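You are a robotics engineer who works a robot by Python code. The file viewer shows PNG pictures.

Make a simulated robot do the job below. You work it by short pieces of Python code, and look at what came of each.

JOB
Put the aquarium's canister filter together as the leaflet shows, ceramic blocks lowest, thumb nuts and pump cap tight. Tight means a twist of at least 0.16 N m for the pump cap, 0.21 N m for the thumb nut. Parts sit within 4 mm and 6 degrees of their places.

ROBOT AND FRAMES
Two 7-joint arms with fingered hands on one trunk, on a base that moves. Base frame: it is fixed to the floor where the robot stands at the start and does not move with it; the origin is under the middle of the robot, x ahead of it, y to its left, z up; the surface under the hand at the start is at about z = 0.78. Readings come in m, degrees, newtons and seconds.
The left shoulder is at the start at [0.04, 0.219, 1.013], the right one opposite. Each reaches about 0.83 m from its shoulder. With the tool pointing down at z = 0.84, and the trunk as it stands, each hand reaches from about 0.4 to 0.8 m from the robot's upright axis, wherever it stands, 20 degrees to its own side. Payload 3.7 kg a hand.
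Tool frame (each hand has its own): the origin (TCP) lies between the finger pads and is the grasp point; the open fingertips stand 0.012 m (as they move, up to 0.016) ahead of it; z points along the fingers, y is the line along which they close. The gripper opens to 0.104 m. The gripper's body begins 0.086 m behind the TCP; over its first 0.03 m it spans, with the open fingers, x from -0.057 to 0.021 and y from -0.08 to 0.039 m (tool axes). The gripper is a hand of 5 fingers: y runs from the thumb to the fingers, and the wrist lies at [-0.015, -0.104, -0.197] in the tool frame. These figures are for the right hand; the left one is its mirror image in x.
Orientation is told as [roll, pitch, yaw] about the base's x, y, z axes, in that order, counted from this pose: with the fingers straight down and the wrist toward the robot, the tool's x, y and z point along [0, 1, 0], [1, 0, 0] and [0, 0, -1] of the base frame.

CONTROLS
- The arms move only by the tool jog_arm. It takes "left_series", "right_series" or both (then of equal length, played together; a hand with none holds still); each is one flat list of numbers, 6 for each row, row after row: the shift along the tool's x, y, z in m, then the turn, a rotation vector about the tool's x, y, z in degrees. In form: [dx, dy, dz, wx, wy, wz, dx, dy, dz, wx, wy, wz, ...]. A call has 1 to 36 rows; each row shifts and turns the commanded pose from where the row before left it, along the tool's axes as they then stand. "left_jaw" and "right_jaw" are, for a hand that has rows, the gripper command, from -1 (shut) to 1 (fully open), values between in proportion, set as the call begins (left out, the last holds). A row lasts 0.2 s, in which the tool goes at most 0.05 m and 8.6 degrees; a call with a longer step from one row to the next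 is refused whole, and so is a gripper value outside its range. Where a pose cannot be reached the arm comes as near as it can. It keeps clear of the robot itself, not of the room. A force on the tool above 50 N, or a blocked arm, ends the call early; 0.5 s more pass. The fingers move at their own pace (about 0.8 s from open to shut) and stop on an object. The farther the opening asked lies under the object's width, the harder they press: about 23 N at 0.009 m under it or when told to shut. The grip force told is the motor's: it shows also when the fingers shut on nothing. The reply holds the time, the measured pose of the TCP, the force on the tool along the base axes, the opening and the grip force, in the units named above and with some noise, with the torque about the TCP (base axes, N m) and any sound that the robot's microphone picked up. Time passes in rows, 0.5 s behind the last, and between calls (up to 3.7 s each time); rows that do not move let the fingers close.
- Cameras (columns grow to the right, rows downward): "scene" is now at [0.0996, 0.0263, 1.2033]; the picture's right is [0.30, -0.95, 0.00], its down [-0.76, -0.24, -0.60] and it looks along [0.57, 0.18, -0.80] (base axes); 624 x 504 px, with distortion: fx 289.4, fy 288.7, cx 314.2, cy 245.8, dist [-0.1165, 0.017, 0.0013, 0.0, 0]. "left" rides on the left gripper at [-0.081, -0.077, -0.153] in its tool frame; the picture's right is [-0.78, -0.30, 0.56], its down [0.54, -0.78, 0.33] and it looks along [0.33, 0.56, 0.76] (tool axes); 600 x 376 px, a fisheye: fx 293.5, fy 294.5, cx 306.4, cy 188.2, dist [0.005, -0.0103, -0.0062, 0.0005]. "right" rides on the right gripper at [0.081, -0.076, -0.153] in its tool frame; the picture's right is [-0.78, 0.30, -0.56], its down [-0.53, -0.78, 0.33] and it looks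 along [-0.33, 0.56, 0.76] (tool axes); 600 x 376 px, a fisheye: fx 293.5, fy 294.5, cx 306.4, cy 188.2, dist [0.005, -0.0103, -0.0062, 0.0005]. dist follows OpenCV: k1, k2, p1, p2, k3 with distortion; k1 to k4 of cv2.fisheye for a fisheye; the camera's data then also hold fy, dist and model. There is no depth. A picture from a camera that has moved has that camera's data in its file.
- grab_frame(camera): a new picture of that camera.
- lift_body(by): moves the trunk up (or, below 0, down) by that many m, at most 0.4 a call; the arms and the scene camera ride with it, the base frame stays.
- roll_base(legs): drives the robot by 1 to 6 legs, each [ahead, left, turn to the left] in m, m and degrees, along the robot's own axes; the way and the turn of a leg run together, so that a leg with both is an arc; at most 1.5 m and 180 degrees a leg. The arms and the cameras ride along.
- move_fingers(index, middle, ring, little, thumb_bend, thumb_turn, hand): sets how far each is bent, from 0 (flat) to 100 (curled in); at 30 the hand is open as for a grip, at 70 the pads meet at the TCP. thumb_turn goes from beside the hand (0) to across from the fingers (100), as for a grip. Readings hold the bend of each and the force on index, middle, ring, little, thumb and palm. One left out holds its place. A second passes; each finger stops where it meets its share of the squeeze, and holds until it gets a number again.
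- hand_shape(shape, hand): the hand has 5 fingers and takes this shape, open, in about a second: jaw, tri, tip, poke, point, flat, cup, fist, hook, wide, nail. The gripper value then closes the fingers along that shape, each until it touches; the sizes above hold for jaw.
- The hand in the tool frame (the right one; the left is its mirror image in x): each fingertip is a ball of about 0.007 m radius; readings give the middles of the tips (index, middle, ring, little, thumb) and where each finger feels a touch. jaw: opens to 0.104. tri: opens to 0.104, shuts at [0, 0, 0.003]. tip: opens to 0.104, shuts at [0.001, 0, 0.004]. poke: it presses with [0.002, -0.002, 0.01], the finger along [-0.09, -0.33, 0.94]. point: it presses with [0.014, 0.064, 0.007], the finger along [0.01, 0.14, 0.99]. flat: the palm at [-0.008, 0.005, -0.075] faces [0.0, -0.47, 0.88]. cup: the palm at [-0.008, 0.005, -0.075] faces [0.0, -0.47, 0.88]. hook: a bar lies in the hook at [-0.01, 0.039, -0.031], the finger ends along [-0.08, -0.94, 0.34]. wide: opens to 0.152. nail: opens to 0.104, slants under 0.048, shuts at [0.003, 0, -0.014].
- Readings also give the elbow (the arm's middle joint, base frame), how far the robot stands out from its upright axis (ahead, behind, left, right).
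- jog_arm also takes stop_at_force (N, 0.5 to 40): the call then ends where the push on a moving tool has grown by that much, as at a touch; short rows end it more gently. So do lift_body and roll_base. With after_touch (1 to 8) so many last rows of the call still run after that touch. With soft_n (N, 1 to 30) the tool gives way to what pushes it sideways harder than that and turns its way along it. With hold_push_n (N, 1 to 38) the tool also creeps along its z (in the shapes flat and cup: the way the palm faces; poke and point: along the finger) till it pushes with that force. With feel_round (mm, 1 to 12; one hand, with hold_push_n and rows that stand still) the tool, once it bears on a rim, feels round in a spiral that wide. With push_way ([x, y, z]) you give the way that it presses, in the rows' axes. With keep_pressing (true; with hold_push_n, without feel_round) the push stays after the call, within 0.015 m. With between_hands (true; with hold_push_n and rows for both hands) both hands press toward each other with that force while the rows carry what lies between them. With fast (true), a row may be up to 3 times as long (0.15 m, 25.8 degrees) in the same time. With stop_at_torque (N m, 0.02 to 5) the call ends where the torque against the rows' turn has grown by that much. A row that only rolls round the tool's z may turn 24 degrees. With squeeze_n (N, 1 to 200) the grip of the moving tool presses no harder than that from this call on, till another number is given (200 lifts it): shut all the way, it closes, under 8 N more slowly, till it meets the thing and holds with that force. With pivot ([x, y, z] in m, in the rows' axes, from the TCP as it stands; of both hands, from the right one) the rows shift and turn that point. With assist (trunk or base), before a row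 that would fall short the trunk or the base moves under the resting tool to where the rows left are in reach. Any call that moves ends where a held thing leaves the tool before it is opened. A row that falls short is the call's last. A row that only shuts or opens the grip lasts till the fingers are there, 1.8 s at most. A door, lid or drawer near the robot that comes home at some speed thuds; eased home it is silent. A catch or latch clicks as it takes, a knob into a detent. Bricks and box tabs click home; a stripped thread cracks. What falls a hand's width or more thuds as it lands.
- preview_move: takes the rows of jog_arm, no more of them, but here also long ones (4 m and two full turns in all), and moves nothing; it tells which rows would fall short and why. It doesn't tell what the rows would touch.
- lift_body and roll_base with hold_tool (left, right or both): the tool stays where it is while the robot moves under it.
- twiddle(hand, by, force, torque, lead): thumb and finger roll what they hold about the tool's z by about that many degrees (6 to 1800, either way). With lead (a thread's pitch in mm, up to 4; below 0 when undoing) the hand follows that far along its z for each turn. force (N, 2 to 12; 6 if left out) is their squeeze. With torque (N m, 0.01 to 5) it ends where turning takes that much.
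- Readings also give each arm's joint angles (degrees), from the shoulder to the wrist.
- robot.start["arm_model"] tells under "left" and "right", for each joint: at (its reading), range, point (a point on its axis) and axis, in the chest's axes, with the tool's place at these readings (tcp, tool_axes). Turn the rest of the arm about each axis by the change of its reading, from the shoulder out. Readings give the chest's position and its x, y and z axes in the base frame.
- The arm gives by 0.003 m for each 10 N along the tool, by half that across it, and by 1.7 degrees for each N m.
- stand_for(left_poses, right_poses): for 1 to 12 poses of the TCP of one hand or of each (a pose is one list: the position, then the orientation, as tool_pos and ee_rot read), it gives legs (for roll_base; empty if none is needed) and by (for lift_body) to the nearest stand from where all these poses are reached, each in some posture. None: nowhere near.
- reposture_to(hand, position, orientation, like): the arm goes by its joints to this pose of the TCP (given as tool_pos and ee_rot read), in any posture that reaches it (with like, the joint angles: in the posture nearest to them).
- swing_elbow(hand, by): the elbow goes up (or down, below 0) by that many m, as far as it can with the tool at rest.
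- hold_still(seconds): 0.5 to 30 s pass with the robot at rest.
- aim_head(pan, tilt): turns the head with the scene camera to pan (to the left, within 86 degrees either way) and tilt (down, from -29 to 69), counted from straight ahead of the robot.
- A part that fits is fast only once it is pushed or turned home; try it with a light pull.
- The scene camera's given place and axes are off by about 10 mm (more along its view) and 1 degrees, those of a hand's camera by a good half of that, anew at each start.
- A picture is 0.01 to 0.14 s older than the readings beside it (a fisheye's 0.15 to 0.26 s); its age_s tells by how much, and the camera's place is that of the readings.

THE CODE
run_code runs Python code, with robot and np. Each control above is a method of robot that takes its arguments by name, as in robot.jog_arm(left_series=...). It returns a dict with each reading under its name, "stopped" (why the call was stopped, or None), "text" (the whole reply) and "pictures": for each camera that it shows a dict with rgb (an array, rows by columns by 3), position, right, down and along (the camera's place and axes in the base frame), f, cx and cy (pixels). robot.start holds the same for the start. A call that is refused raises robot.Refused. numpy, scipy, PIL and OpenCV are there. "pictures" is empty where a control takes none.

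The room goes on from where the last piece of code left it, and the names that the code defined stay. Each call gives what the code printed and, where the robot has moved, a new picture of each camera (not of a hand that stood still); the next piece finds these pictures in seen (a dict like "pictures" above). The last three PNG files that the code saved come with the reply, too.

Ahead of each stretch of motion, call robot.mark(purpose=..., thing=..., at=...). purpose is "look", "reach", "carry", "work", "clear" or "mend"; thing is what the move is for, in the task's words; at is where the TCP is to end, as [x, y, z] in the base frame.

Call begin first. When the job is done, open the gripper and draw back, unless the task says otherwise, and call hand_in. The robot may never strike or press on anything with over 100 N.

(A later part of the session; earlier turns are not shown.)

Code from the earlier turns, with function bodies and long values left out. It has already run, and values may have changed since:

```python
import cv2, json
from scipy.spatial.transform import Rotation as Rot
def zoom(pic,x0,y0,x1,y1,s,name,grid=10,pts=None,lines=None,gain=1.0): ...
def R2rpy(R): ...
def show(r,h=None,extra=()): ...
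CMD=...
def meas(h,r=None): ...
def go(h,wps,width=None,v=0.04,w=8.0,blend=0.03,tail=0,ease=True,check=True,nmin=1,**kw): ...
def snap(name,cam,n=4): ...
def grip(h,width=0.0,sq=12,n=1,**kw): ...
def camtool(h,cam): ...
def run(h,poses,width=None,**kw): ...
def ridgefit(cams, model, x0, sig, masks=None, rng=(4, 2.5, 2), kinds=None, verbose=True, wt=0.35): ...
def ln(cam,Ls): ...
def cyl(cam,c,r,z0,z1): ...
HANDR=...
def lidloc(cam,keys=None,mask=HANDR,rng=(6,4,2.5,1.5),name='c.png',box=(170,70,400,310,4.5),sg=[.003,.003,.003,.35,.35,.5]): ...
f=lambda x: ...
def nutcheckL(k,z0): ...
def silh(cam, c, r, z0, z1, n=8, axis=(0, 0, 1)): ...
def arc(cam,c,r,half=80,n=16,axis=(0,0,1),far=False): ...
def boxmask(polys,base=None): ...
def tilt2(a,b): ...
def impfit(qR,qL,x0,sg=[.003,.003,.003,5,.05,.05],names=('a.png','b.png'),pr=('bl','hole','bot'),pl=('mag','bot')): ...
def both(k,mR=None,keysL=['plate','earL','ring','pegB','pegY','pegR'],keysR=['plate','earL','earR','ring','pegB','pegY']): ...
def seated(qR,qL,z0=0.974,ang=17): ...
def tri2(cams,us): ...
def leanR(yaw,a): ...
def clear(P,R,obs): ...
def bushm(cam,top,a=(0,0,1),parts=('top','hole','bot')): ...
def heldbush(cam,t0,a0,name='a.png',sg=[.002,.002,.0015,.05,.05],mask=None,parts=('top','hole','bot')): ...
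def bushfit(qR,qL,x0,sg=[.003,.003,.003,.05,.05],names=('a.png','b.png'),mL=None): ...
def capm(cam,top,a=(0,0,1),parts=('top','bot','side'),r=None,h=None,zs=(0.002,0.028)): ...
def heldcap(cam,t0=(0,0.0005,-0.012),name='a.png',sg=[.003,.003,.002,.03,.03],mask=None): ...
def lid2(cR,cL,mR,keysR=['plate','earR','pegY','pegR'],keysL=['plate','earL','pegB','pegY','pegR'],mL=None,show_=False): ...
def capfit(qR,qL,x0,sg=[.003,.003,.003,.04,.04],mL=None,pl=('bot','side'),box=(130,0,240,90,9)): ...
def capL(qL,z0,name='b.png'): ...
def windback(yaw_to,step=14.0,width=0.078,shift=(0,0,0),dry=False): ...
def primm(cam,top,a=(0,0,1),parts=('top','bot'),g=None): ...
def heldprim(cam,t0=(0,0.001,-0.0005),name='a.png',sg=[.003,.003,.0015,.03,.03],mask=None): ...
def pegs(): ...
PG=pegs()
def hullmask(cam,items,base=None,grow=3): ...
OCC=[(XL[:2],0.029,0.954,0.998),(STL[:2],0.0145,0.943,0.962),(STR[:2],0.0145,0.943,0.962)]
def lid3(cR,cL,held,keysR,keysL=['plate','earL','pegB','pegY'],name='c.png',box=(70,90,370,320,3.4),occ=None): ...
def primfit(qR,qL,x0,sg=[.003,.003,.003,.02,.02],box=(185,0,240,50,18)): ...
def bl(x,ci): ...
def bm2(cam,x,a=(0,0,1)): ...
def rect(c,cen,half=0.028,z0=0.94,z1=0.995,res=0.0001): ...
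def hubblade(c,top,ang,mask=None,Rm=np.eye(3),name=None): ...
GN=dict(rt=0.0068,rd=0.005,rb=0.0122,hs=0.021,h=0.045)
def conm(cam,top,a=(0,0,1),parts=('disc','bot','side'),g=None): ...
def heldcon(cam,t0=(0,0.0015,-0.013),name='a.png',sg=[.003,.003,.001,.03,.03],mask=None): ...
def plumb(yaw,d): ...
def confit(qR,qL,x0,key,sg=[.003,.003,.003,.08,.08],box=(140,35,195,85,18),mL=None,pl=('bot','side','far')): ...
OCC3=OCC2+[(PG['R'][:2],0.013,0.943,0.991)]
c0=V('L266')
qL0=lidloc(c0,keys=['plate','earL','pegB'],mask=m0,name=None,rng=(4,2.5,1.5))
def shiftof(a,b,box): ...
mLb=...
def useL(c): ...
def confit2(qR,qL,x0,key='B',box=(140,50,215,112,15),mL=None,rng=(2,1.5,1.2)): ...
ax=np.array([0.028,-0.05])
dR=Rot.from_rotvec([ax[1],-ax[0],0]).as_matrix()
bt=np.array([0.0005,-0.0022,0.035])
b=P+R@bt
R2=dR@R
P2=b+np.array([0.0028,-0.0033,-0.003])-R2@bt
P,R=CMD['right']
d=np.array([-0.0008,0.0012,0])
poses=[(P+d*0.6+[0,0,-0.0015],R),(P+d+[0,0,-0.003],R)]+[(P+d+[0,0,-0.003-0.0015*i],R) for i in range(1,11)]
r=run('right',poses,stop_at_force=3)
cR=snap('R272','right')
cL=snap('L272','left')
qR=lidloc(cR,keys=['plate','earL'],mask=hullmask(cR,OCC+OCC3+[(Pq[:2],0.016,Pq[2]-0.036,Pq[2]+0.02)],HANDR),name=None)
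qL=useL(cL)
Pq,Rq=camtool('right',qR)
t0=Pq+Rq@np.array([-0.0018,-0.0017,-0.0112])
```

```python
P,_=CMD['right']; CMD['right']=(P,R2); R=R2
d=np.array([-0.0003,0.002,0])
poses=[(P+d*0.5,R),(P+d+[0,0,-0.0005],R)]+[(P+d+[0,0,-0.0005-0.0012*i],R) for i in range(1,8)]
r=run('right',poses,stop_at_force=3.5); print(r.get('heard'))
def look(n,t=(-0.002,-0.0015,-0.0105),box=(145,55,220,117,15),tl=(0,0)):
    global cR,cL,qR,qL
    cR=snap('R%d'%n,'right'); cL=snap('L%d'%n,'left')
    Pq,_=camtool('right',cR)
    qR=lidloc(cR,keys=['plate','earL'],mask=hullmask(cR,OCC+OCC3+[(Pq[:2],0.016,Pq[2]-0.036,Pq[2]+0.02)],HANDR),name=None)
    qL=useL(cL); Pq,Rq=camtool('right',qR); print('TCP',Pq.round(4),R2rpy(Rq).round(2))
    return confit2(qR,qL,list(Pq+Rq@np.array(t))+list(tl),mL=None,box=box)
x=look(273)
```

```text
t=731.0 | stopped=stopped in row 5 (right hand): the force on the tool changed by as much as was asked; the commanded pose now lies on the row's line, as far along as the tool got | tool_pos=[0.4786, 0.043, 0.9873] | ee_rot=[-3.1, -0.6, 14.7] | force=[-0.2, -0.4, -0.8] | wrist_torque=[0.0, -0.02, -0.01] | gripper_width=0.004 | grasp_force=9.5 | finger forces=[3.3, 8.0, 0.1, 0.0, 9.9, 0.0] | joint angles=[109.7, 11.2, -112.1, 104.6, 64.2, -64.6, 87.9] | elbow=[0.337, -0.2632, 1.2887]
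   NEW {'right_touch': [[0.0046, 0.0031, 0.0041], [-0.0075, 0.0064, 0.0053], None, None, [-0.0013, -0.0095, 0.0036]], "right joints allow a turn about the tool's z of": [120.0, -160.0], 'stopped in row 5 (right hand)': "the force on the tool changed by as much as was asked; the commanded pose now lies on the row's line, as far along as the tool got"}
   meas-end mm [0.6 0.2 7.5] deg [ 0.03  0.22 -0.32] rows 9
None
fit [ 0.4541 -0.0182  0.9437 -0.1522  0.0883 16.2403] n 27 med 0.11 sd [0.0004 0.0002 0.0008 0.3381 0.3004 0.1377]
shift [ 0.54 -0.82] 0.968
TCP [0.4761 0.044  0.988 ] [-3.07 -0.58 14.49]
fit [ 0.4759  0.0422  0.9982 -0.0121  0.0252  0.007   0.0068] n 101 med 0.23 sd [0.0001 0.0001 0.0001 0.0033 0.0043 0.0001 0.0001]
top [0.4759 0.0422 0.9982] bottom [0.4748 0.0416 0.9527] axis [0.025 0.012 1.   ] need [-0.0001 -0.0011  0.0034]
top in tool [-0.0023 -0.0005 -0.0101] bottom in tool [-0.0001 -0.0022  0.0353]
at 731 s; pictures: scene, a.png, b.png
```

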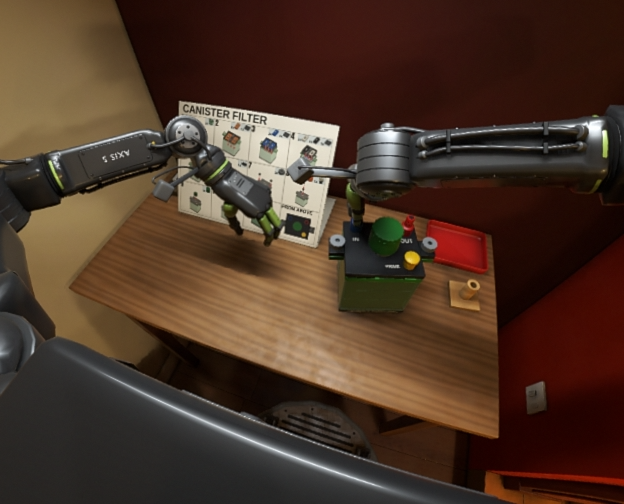

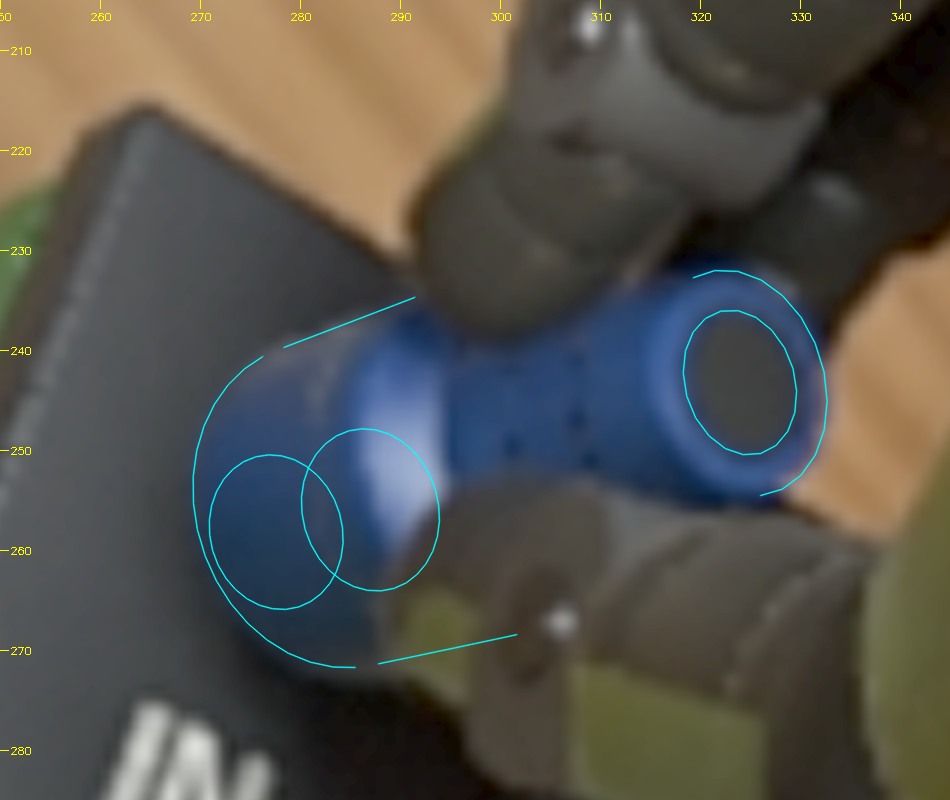

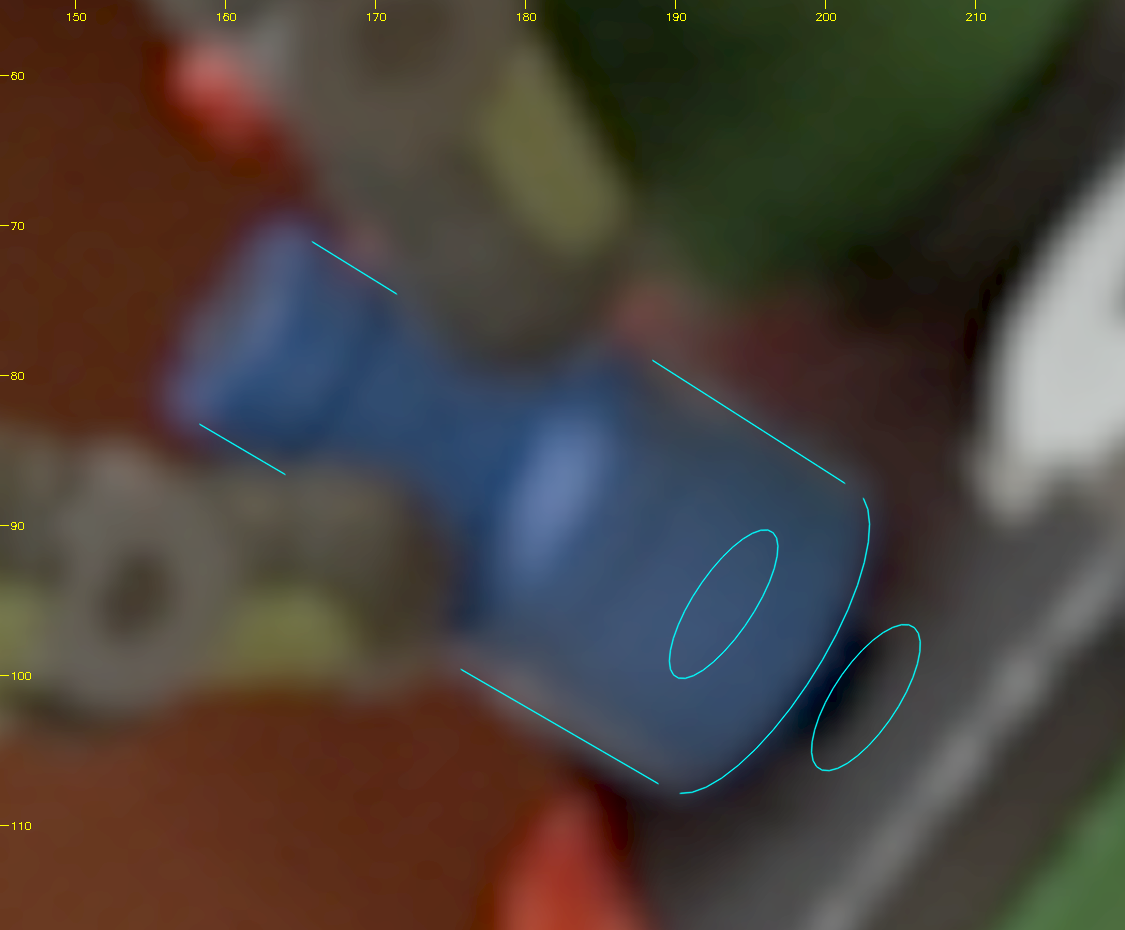

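```python
P,_=CMD['right']; CMD['right']=(P,R2); R=R2
robot.mark(purpose='work',thing='blue hose connector',at=[0.4786,0.043,0.978])
dn=R.T@np.array([0,0,-1.])
r=robot.jog_arm(right_series=[0.]*6*10,right_jaw=-1,squeeze_n=20,hold_push_n=15,push_way=[float(v) for v in dn]); show(r,'right',['right_mean force','heard'])
x=look(274,box=(150,60,225,122,15))
```

```text
t=733.1 | stopped=None | tool_pos=[0.4792, 0.0439, 0.9819] | ee_rot=[-3.1, -1.0, 14.8] | force=[-1.7, -1.1, 14.5] | wrist_torque=[-0.01, -0.04, 0.02] | gripper_width=0.0045 | grasp_force=19.9 | finger forces=[6.9, 23.0, 0.0, 0.0, 20.6, 0.1] | joint angles=[108.6, 11.0, -112.5, 104.4, 62.4, -64.4, 88.7] | elbow=[0.3396, -0.2643, 1.2832] | mean force=[-0.37, -0.47, 11.07]
   NEW {'left_mean force': [0.14, -0.09, -0.02], 'right_mean force': [-0.37, -0.47, 11.07], 'right_touch': [[0.004, 0.0017, 0.002], [-0.0086, 0.0068, 0.0072], None, None, [-0.002, -0.0073, 0.004]], "right joints allow a turn about the tool's z of": [120.0, -160.0]}
fit [ 0.4552 -0.0177  0.944  -0.0669  0.1216 16.2325] n 26 med 0.13 sd [0.0004 0.0002 0.0008 0.3466 0.2873 0.138 ]
shift [0.48 0.  ] 0.959
TCP [0.4765 0.0448 0.9812] [-3.05 -1.12 14.58]
fit [ 0.4784  0.0418  0.9907 -0.026   0.0454  0.0073  0.0068] n 84 med 0.41 sd [0.0002 0.0002 0.0003 0.005  0.0055 0.0001 0.0002]
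top [0.4784 0.0418 0.9907] bottom [0.4763 0.0406 0.9453] axis [0.045 0.026 0.999] need [-0.0017 -0.0001  0.0108]
top in tool [-0.0039  0.0012 -0.0093] bottom in tool [-0.0021 -0.0019  0.036 ]
at 733 s; pictures: scene, right, a.png, b.png
```

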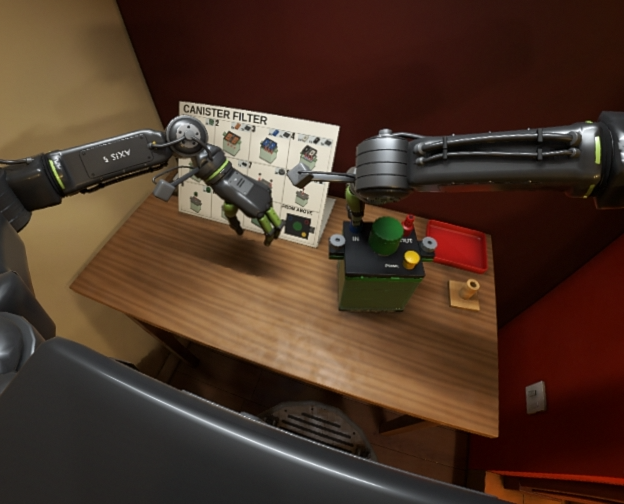

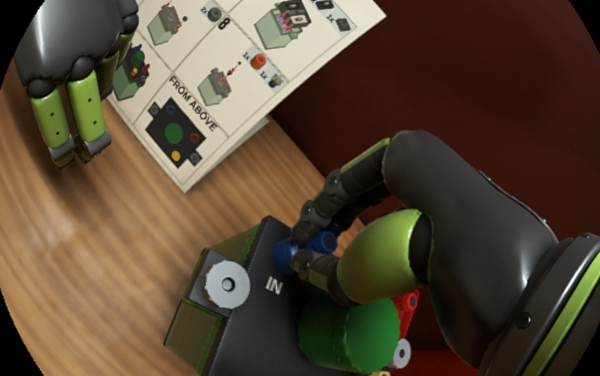

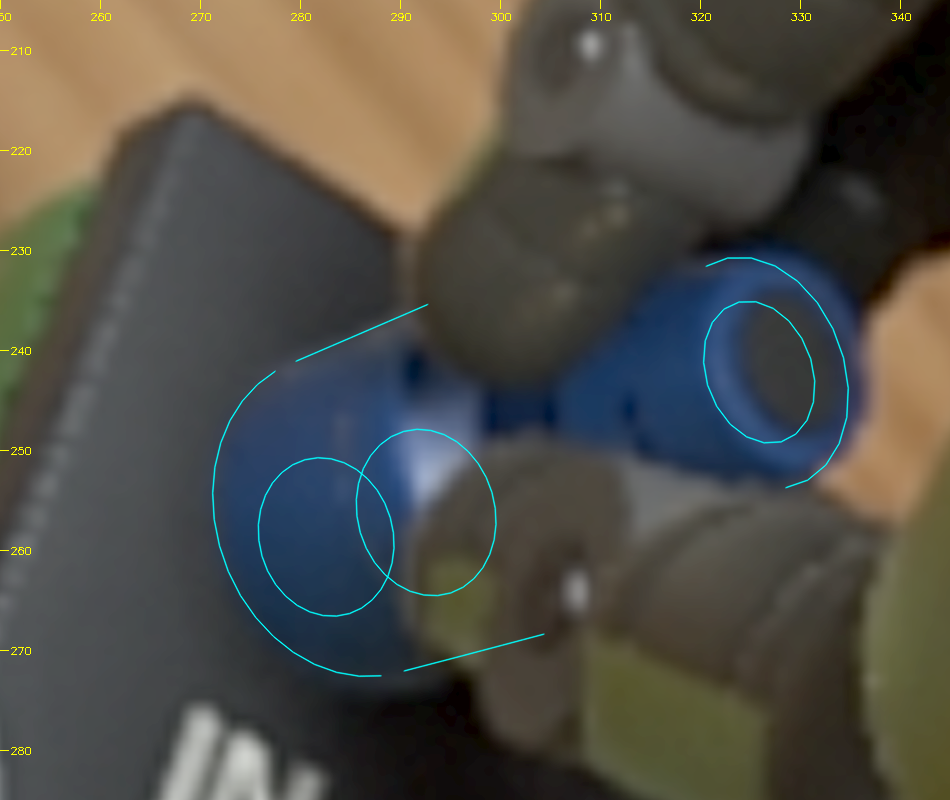

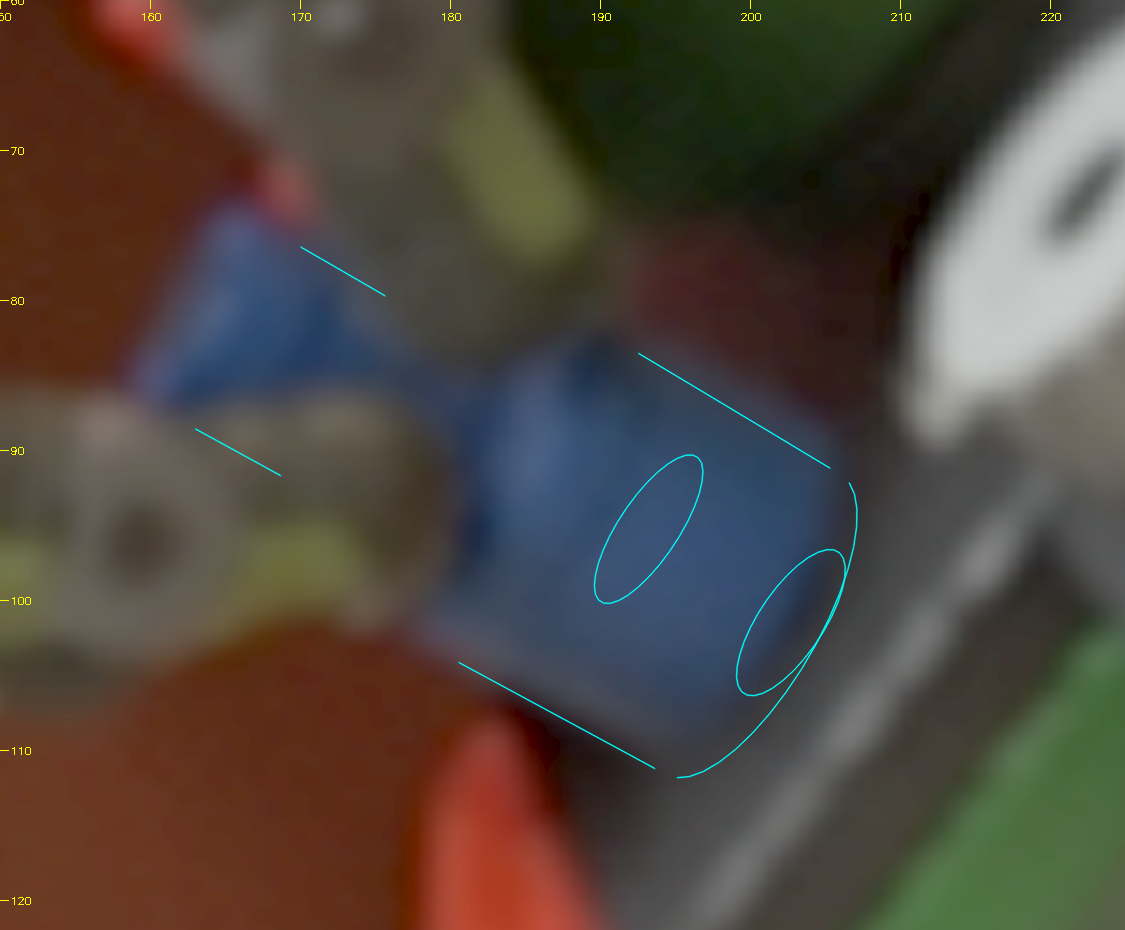

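```python
Pq,Rq=camtool('right',qR)
mL2=boxmask([[(140,86),(176,86),(183,94),(181,101),(165,106),(140,108)],[(165,60),(190,60),(192,80),(182,86),(174,81)]])
x=confit2(qR,qL,[0.4778,0.0412,0.9945,0.0,0.06],mL=mL2,box=(150,60,225,122,15),rng=(1.5,1.2,1.0))
```

```text
fit [ 0.4776  0.0425  0.9947 -0.0125  0.0778  0.0067  0.0064] n 89 med 0.22 sd [0.0002 0.0001 0.0002 0.0041 0.0041 0.0001 0.0002]
top [0.4776 0.0425 0.9947] bottom [0.474  0.042  0.9494] axis [0.078 0.012 0.997] need [ 0.0006 -0.0015  0.0067]
top in tool [-0.0031  0.0007 -0.0133] bottom in tool [-0.0004 -0.0038  0.0319]
at 733 s; pictures: a.png, b.png
```

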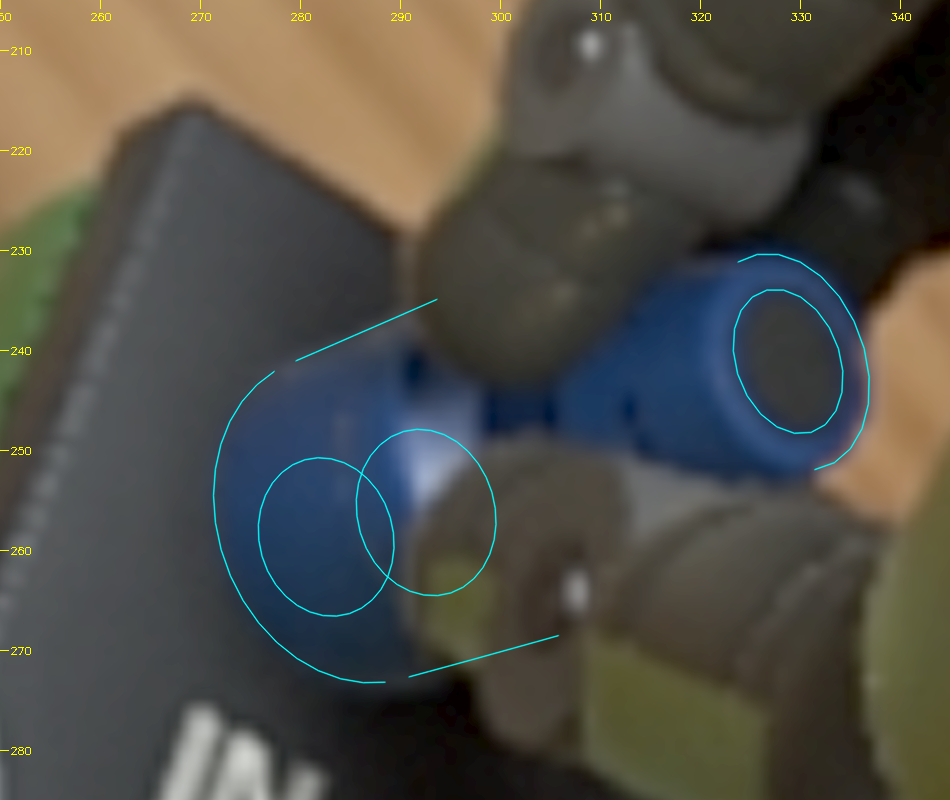

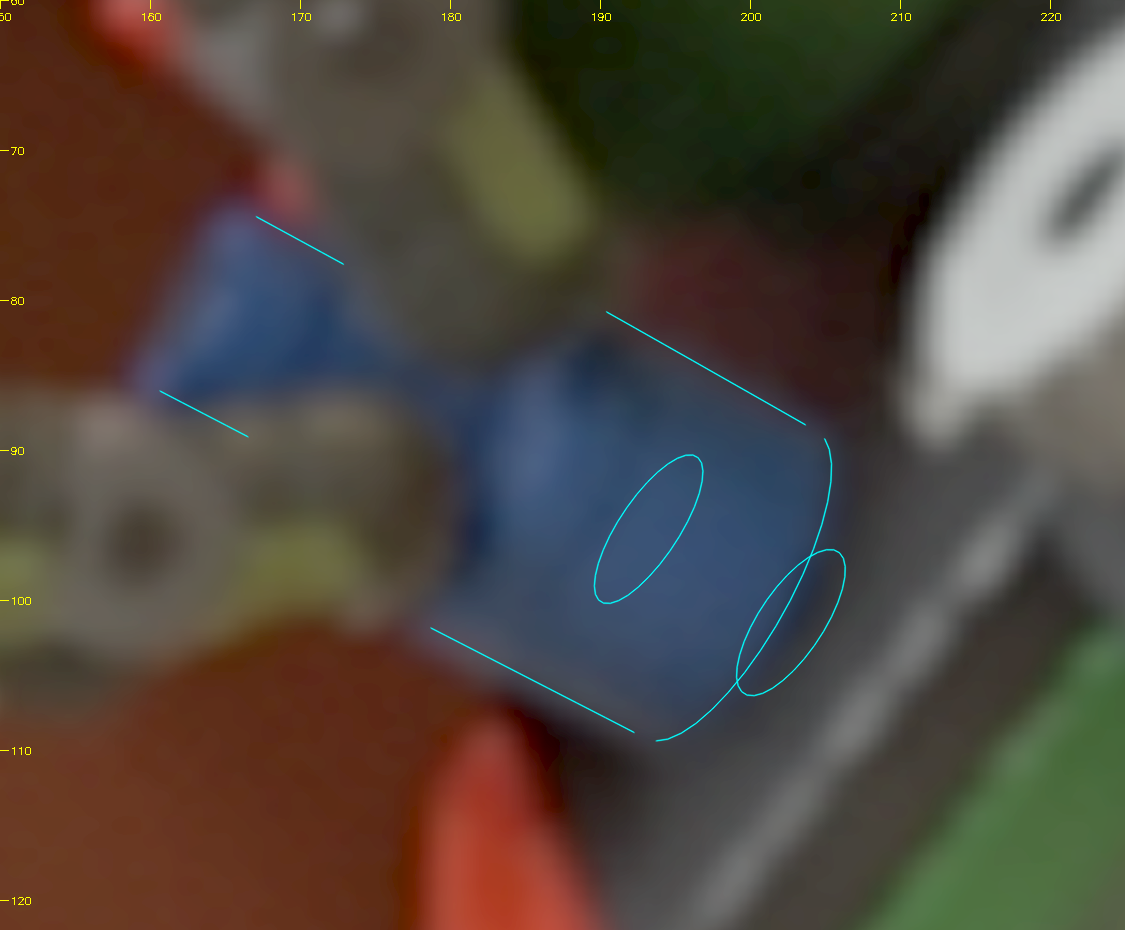

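```python
d=R.T@np.array([-0.0022,-0.0004,0])
rows=[]
for s in (0.34,0.33,0.33)+(0,)*7: rows+=list(d*s)+[0,0,0]
r=robot.jog_arm(right_series=[float(v) for v in rows],right_jaw=-1,squeeze_n=23,hold_push_n=19,push_way=[float(v) for v in dn]); show(r,'right',['right_mean force','heard'])
cR=snap('R275','right'); cL=snap('L275','left')
zoom(cR,250,205,345,285,10,'a.png',10,gain=1.6); zoom(cL,150,60,225,122,15,'b.png',10,gain=1.8)
```

```text
t=735.3 | stopped=None | tool_pos=[0.4777, 0.0445, 0.9788] | ee_rot=[-3.4, -1.5, 14.6] | force=[0.7, -0.9, 17.2] | wrist_torque=[-0.06, -0.14, -0.02] | gripper_width=0.0045 | grasp_force=22.9 | finger forces=[21.2, 31.9, 0.0, 0.1, 23.7, 0.0] | joint angles=[108.3, 10.9, -112.7, 105.0, 61.3, -64.8, 89.7] | elbow=[0.3425, -0.2603, 1.2812] | mean force=[0.75, -0.56, 17.91]
   NEW {'left_mean force': [-0.03, -0.02, 0.11], 'right_mean force': [0.75, -0.56, 17.91], 'right_touch': [[0.0042, 0.0015, 0.0026], [-0.0056, 0.01, 0.0074], None, None, [-0.0026, -0.0067, 0.0031]], "right joints allow a turn about the tool's z of": [130.0, -170.0]}
at 735 s; pictures: scene, a.png, b.png
```

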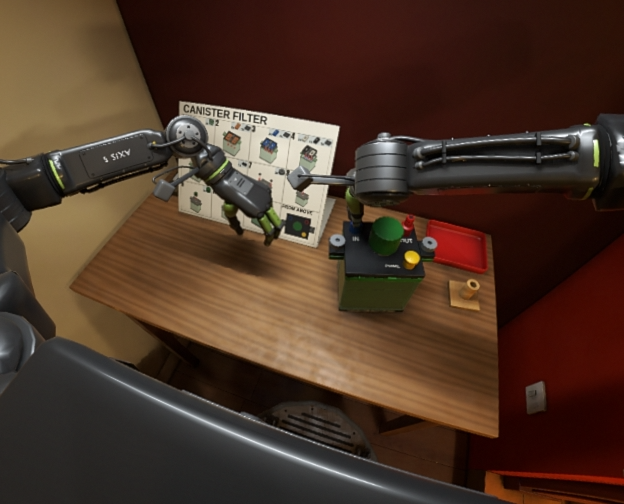

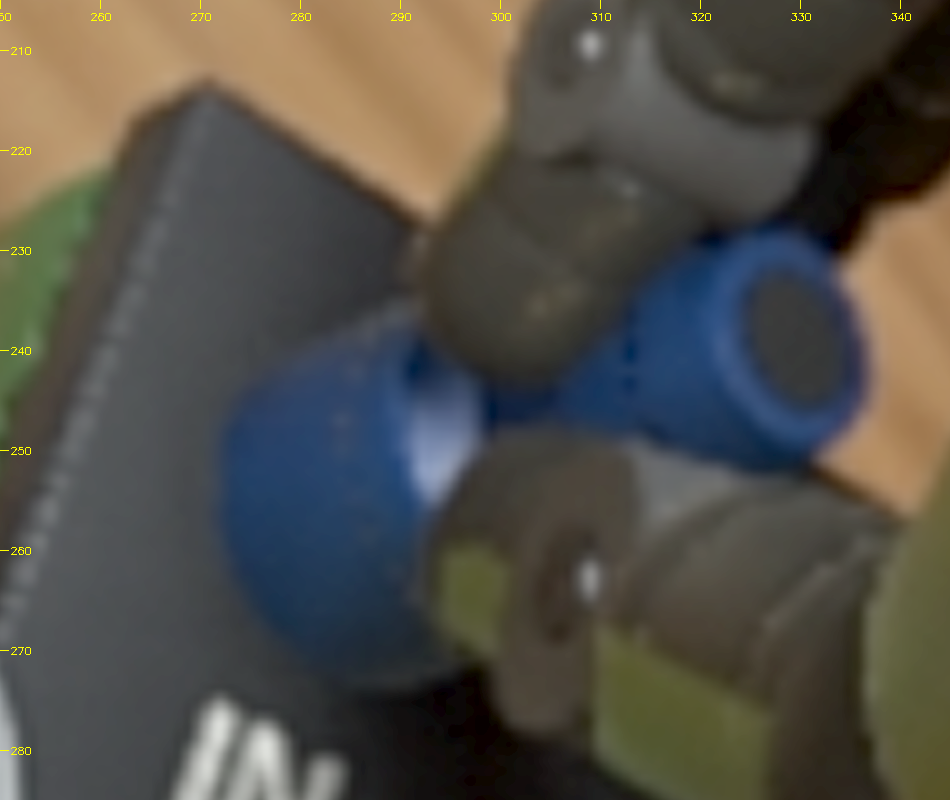

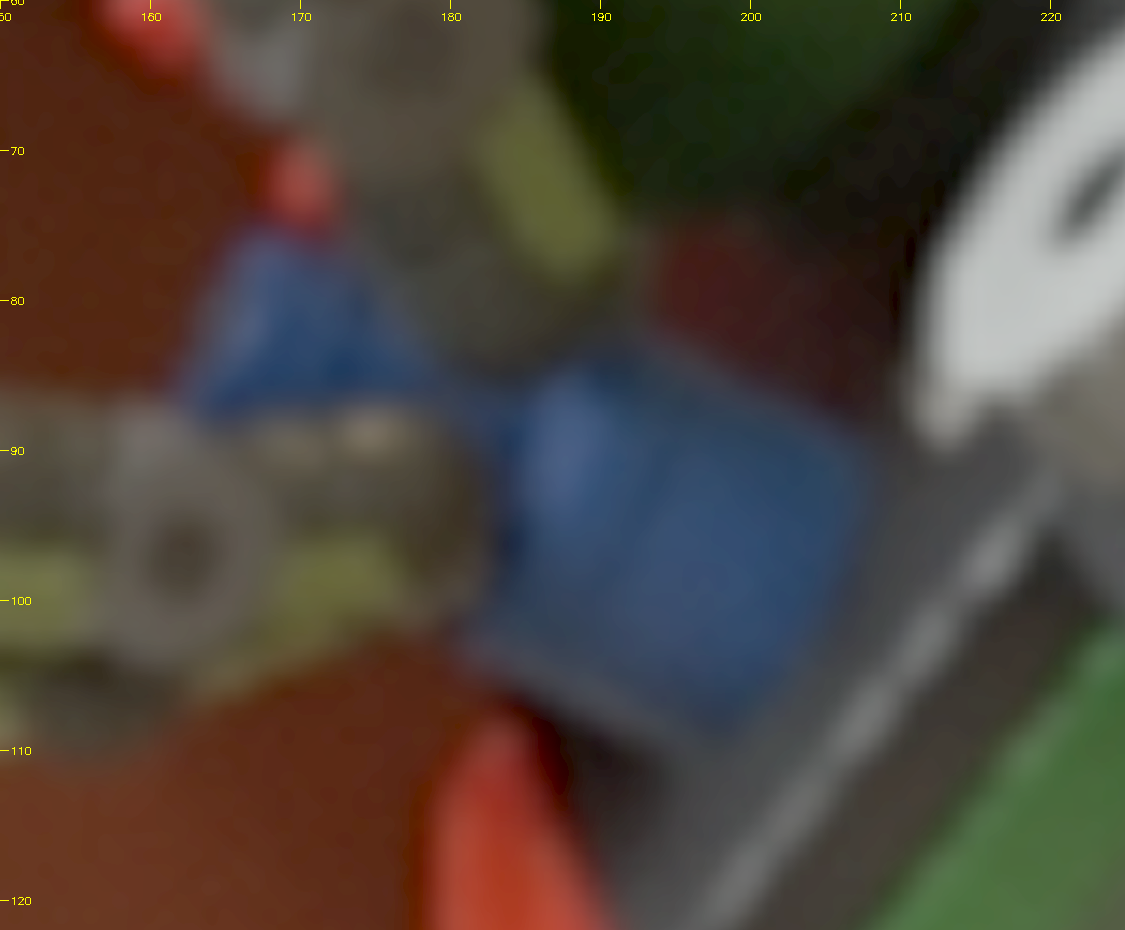

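```python
print(r['text'][-300:])
Pq,_=camtool('right',cR)
qR=lidloc(cR,keys=['plate','earL'],mask=hullmask(cR,OCC+OCC3+[(Pq[:2],0.016,Pq[2]-0.036,Pq[2]+0.02)],HANDR),name=None)
qL=useL(cL); Pq,Rq=camtool('right',qR); print('TCP',Pq.round(4),R2rpy(Rq).round(2))
mL2=boxmask([[(140,87),(178,86),(185,94),(183,101),(165,108),(140,110)],[(167,60),(192,60),(194,80),(184,86),(176,81)]])
x=confit2(qR,qL,list(Pq+Rq@np.array([-0.0025,0.002,-0.0133]))+[-0.02,0.09],mL=mL2,box=(150,60,225,122,15),rng=(1.5,1.2,1.0))
```

```text
of: [130.0, -170.0]
trunk travel left (down, up): [-0.427, 0.045]
robot x, y, heading: [0.0029, -0.0013, -0.0]
stands out: [0.529, 0.325, 0.567, 0.322]
chest position: [0.0008, 0.0033, 1.1884]
chest axes: [[1.0, 0.0, -0.0008], [0.0, 1.0, -0.0015], [0.0008, 0.0015, 1.0]]
head pan, tilt: [17.3, 53.2]
fit [ 0.4544 -0.019   0.9433 -0.1741  0.1709 16.18  ] n 25 med 0.14 sd [0.0004 0.0002 0.0007 0.3358 0.2891 0.1405]
shift [ 0.5  -0.03] 0.961
TCP [0.4757 0.0444 0.979 ] [-3.17 -1.6  14.4 ]
fit [ 0.4781  0.0426  0.9924 -0.0173  0.0942  0.0066  0.0065] n 94 med 0.24 sd [0.0002 0.0001 0.0002 0.0037 0.0042 0.0001 0.0002]
top [0.4781 0.0426 0.9924] bottom [0.4738 0.0418 0.9471] axis [0.094 0.017 0.995] need [ 0.0008 -0.0013  0.009 ]
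top in tool [-0.0031  0.0022 -0.0132] bottom in tool [-0.0003 -0.0034  0.0318]
at 735 s; pictures: a.png, b.png
```

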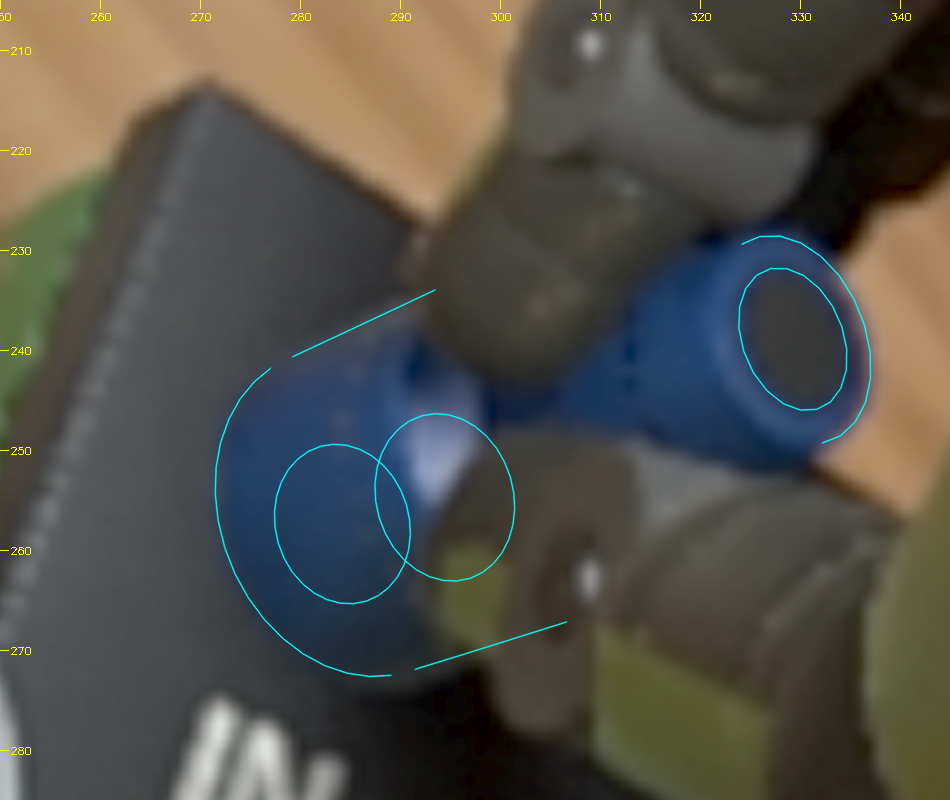

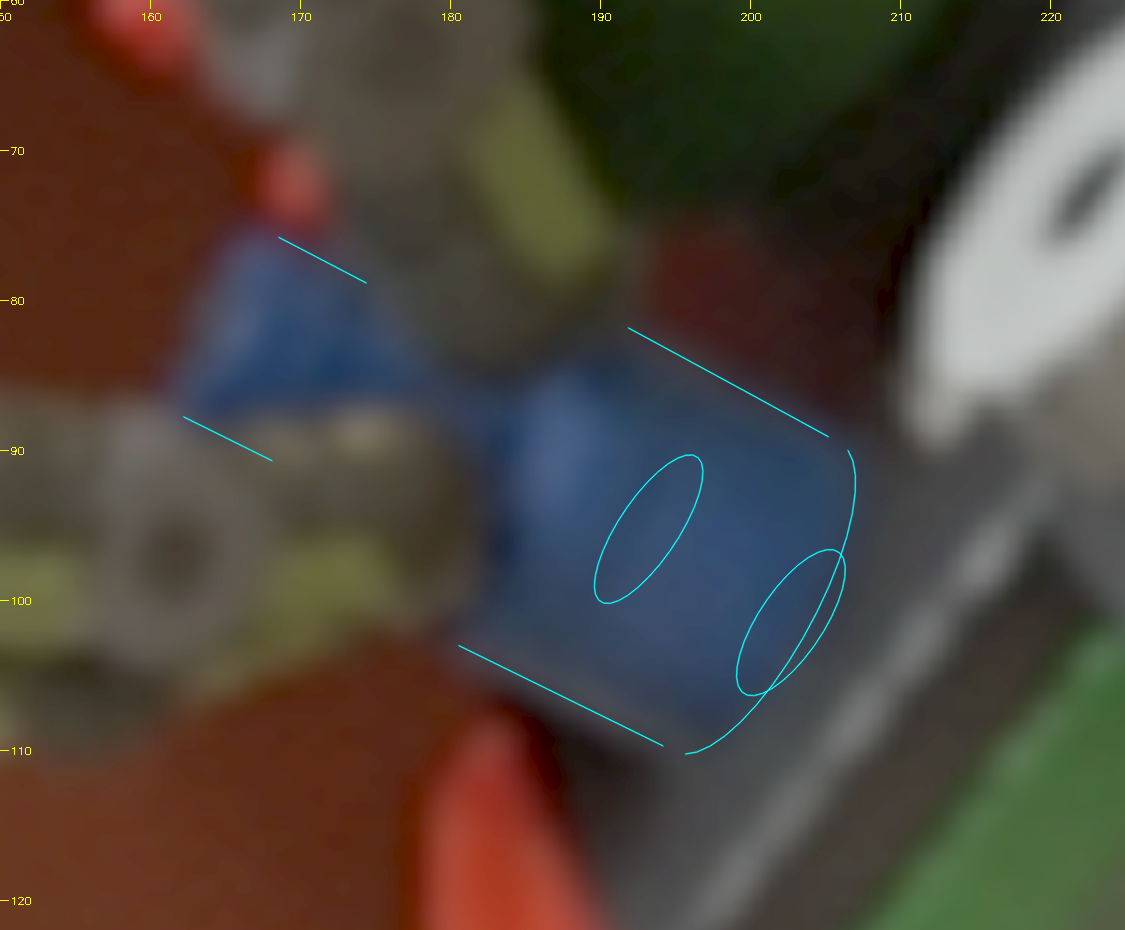

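```python
Pm,Rm=meas('right',r)
rvb=np.array([0.014,-0.085,0]); w=np.degrees(Rm.T@rvb)
dn=Rm.T@np.array([0,0,-1.])
rows=[]
for s in (0.2,)*5+(0,)*5: rows+=[0,0,0]+list(w*s)
r=robot.jog_arm(right_series=[float(v) for v in rows],right_jaw=-1,squeeze_n=23,hold_push_n=19,push_way=[float(v) for v in dn],pivot=[-0.0003,-0.0034,0.029]); show(r,'right',['right_mean force','heard'])
cR=snap('R276','right'); cL=snap('L276','left')
Pq,_=camtool('right',cR)
qR=lidloc(cR,keys=['plate','earL'],mask=hullmask(cR,OCC+OCC3+[(Pq[:2],0.016,Pq[2]-0.036,Pq[2]+0.02)],HANDR),name=None)
qL=useL(cL); Pq,Rq=camtool('right',qR); print('TCP',Pq.round(4),R2rpy(Rq).round(2))
x=confit2(qR,qL,list(Pq+Rq@np.array([-0.003,0.0022,-0.0133]))+[0,0.02],mL=None,box=(150,60,225,122,15),rng=(1.5,1.2,1.0))
```

```text
t=737.5 | stopped=None | tool_pos=[0.4745, 0.0427, 0.9771] | ee_rot=[-3.7, -6.6, 14.8] | force=[0.7, -0.7, 18.8] | wrist_torque=[-0.04, -0.15, -0.04] | gripper_width=0.0045 | grasp_force=22.9 | finger forces=[19.6, 32.5, 0.0, 0.1, 23.6, 0.0] | joint angles=[107.9, 11.0, -113.7, 109.0, 53.3, -67.0, 96.3] | elbow=[0.3431, -0.2636, 1.2802] | mean force=[0.27, -0.37, 19.16] | heard=snap
   NEW {'left_mean force': [-0.01, -0.12, -0.04], 'right_mean force': [0.27, -0.37, 19.16], 'right_touch': [[0.004, 0.0023, 0.0017], [-0.0054, 0.0087, 0.0069], None, None, [-0.0015, -0.0071, 0.0032]], "right joints allow a turn about the tool's z of": [110.0, -50.0], 'heard': 'snap'}
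fit [ 0.4533 -0.0173  0.9431  0.0955  0.3023 16.1591] n 25 med 0.15 sd [0.0004 0.0002 0.0007 0.3346 0.2805 0.1513]
shift [0.61 0.11] 0.954
TCP [0.473  0.0443 0.9771] [-3.86 -6.67 14.55]
fit [ 0.4737  0.0427  0.9918 -0.0164 -0.0004  0.0065  0.0057] n 96 med 0.28 sd [0.0002 0.0001 0.0002 0.003  0.0044 0.0001 0.0002]
top [0.4737 0.0427 0.9918] bottom [0.4738 0.0419 0.9463] axis [-0.     0.016  1.   ] need [ 0.0009 -0.0015  0.0098]
top in tool [-0.0027  0.002  -0.0144] bottom in tool [-0.0004 -0.0035  0.0307]
at 738 s; pictures: scene, right, a.png, b.png
```

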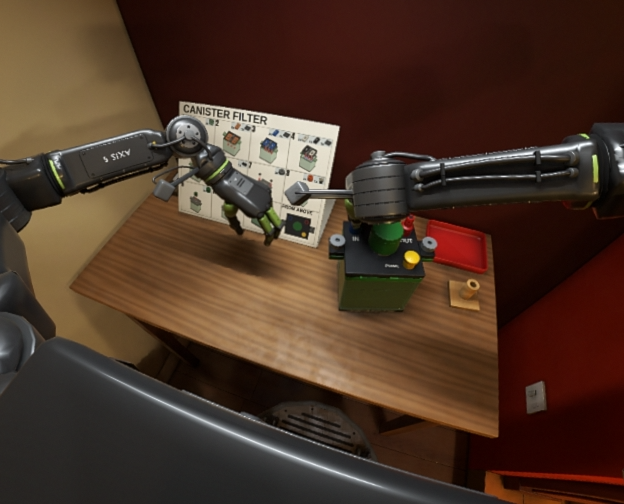

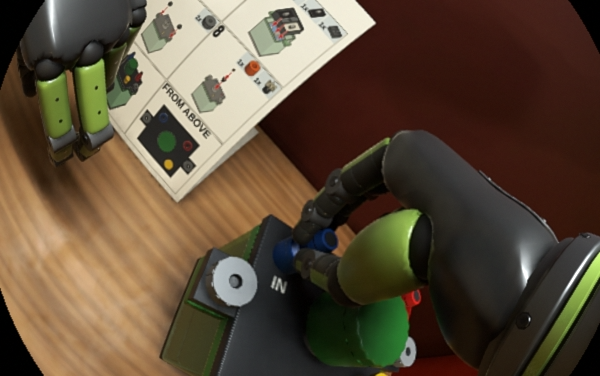

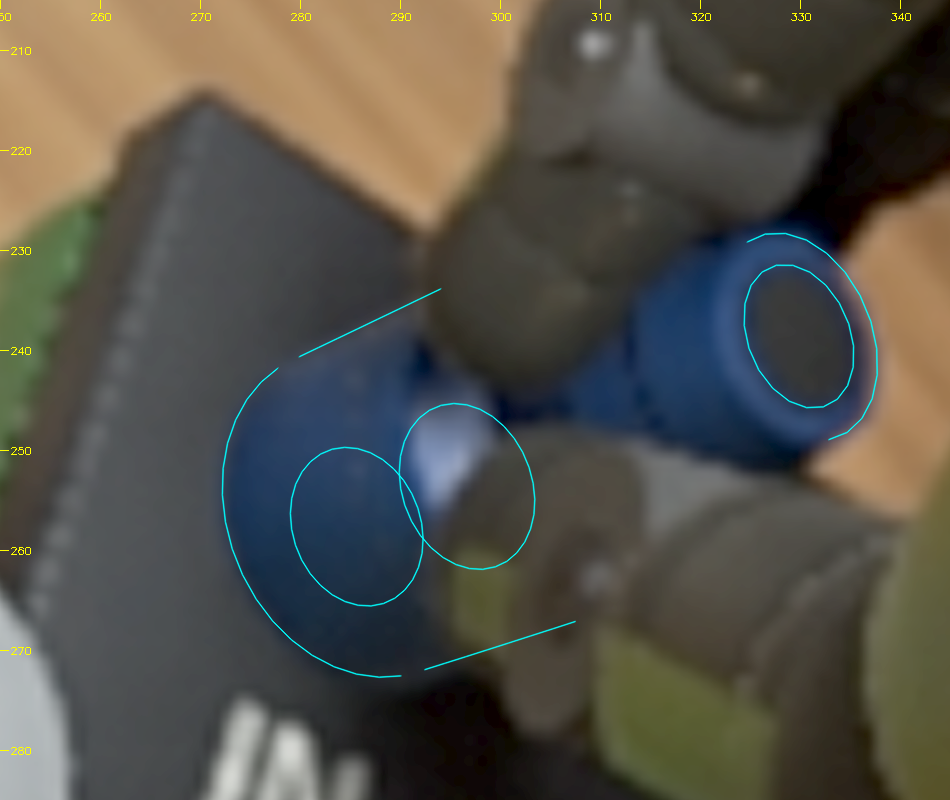

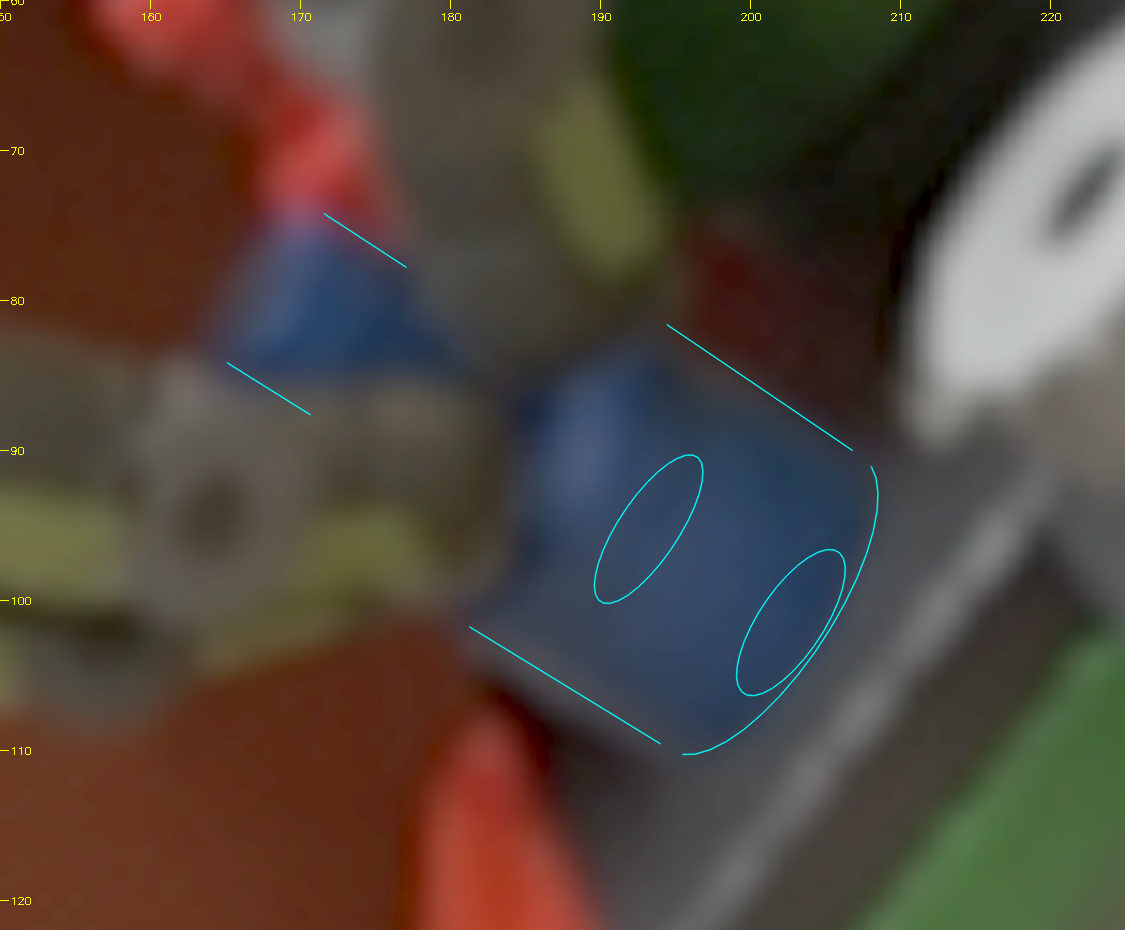

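```python
Pm,Rm=meas('right',r); up=Rm.T@np.array([0,0,1.])
rows=[]
for d in (0.003,0.003,0.0025,0.0015,0,0): rows+=list(up*d)+[0,0,0]
r=robot.jog_arm(right_series=[float(v) for v in rows]); show(r,'right',['right_mean force','heard'])
```

```text
t=738.8 | stopped=None | tool_pos=[0.4741, 0.0416, 0.9779] | ee_rot=[-3.8, -5.9, 14.7] | force=[2.4, 3.2, 1.1] | wrist_torque=[0.02, -0.14, 0.01] | gripper_width=0.0038 | grasp_force=23.6 | finger forces=[20.1, 26.2, 0.0, 0.0, 18.5, 0.0] | joint angles=[108.1, 11.4, -113.3, 109.5, 54.1, -67.2, 95.8] | elbow=[0.3437, -0.2651, 1.2798] | mean force=[2.42, 3.05, 1.09]
   NEW {'left_mean force': [0.14, -0.02, 0.05], 'right_mean force': [2.42, 3.05, 1.09], 'right_touch': [[0.0045, 0.003, 0.0026], [-0.0047, 0.0107, 0.0066], None, None, [-0.0016, -0.0065, 0.0026]], "right joints allow a turn about the tool's z of": [120.0, -50.0]}
at 739 s; pictures: scene
```

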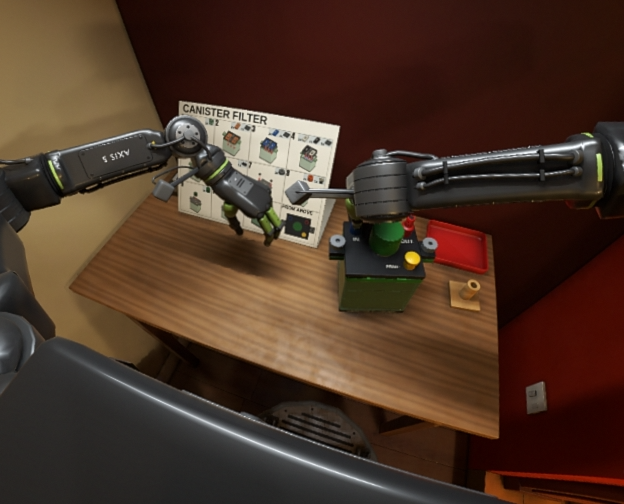

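```python
rows=[]
for d in (0.001,0.0008,0,0,0): rows+=list(up*d)+[0,0,0]
r=robot.jog_arm(right_series=[float(v) for v in rows]); show(r,'right',['right_mean force','heard'])
```

```text
t=739.9 | stopped=None | tool_pos=[0.4738, 0.0414, 0.9782] | ee_rot=[-3.8, -5.8, 14.7] | force=[4.3, 2.1, -2.3] | wrist_torque=[0.04, -0.11, 0.0] | gripper_width=0.0037 | grasp_force=23.1 | finger forces=[19.5, 25.1, 0.0, 0.0, 17.0, 0.0] | joint angles=[108.2, 11.4, -113.2, 109.6, 54.4, -67.4, 95.7] | elbow=[0.3412, -0.2649, 1.2803] | mean force=[4.02, 2.8, -2.77]
   NEW {'left_mean force': [0.02, -0.27, 0.03], 'right_mean force': [4.02, 2.8, -2.77], 'right_touch': [[0.0042, 0.0034, 0.0024], [-0.005, 0.0104, 0.0067], None, None, [-0.0017, -0.0057, 0.0031]], "right joints allow a turn about the tool's z of": [120.0, -50.0]}
at 740 s; pictures: scene
```

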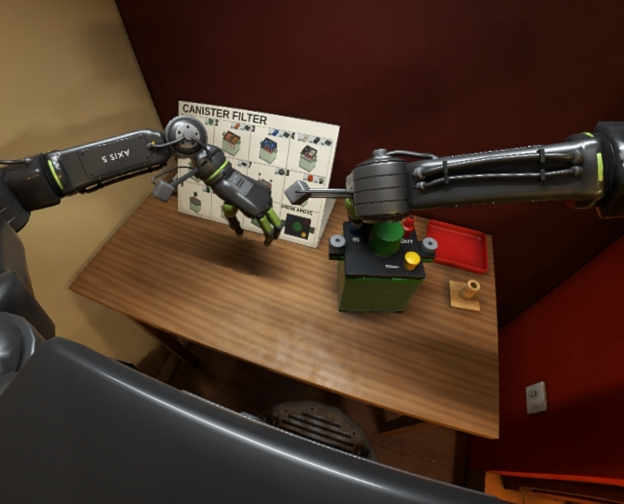

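```python
robot.mark(purpose='clear',thing='blue hose connector',at=[0.43,-0.12,1.08])
r=grip('right',0.034,sq=12,n=1)
print(r.get('heard'))
CMD['right']=meas('right',r)
cR=snap('R277','right'); cL=snap('L277','left')
zoom(cR,200,170,400,340,5,'a.png',20,gain=1.6)
zoom(cL,130,10,270,140,8,'b.png',10,gain=1.8)
```

```text
t=742.9 | stopped=None | tool_pos=[0.4736, 0.0424, 0.9776] | ee_rot=[-3.5, -5.3, 14.7] | force=[0.8, -1.6, 0.1] | wrist_torque=[0.05, 0.0, -0.03] | gripper_width=0.0361 | grasp_force=0.0 | finger forces=[0.0, 0.1, 0.0, 0.0, 0.0, 0.0] | joint angles=[108.0, 11.4, -113.0, 109.1, 54.9, -67.1, 95.2] | elbow=[0.3444, -0.2639, 1.2817] | fingertips=[[0.0077, 0.0239, 0.0042], [-0.0083, 0.0256, 0.0041], [-0.0244, -0.0068, -0.0565], [-0.0369, -0.0088, -0.0622], [-0.0015, -0.0258, 0.0021]]
   NEW {'left_mean force': [-0.02, -0.16, -0.02], 'right_mean force': [-0.28, 0.41, 0.07], "right joints allow a turn about the tool's z of": [120.0, -50.0]}
None
at 743 s; pictures: scene, right, a.png, b.png
```

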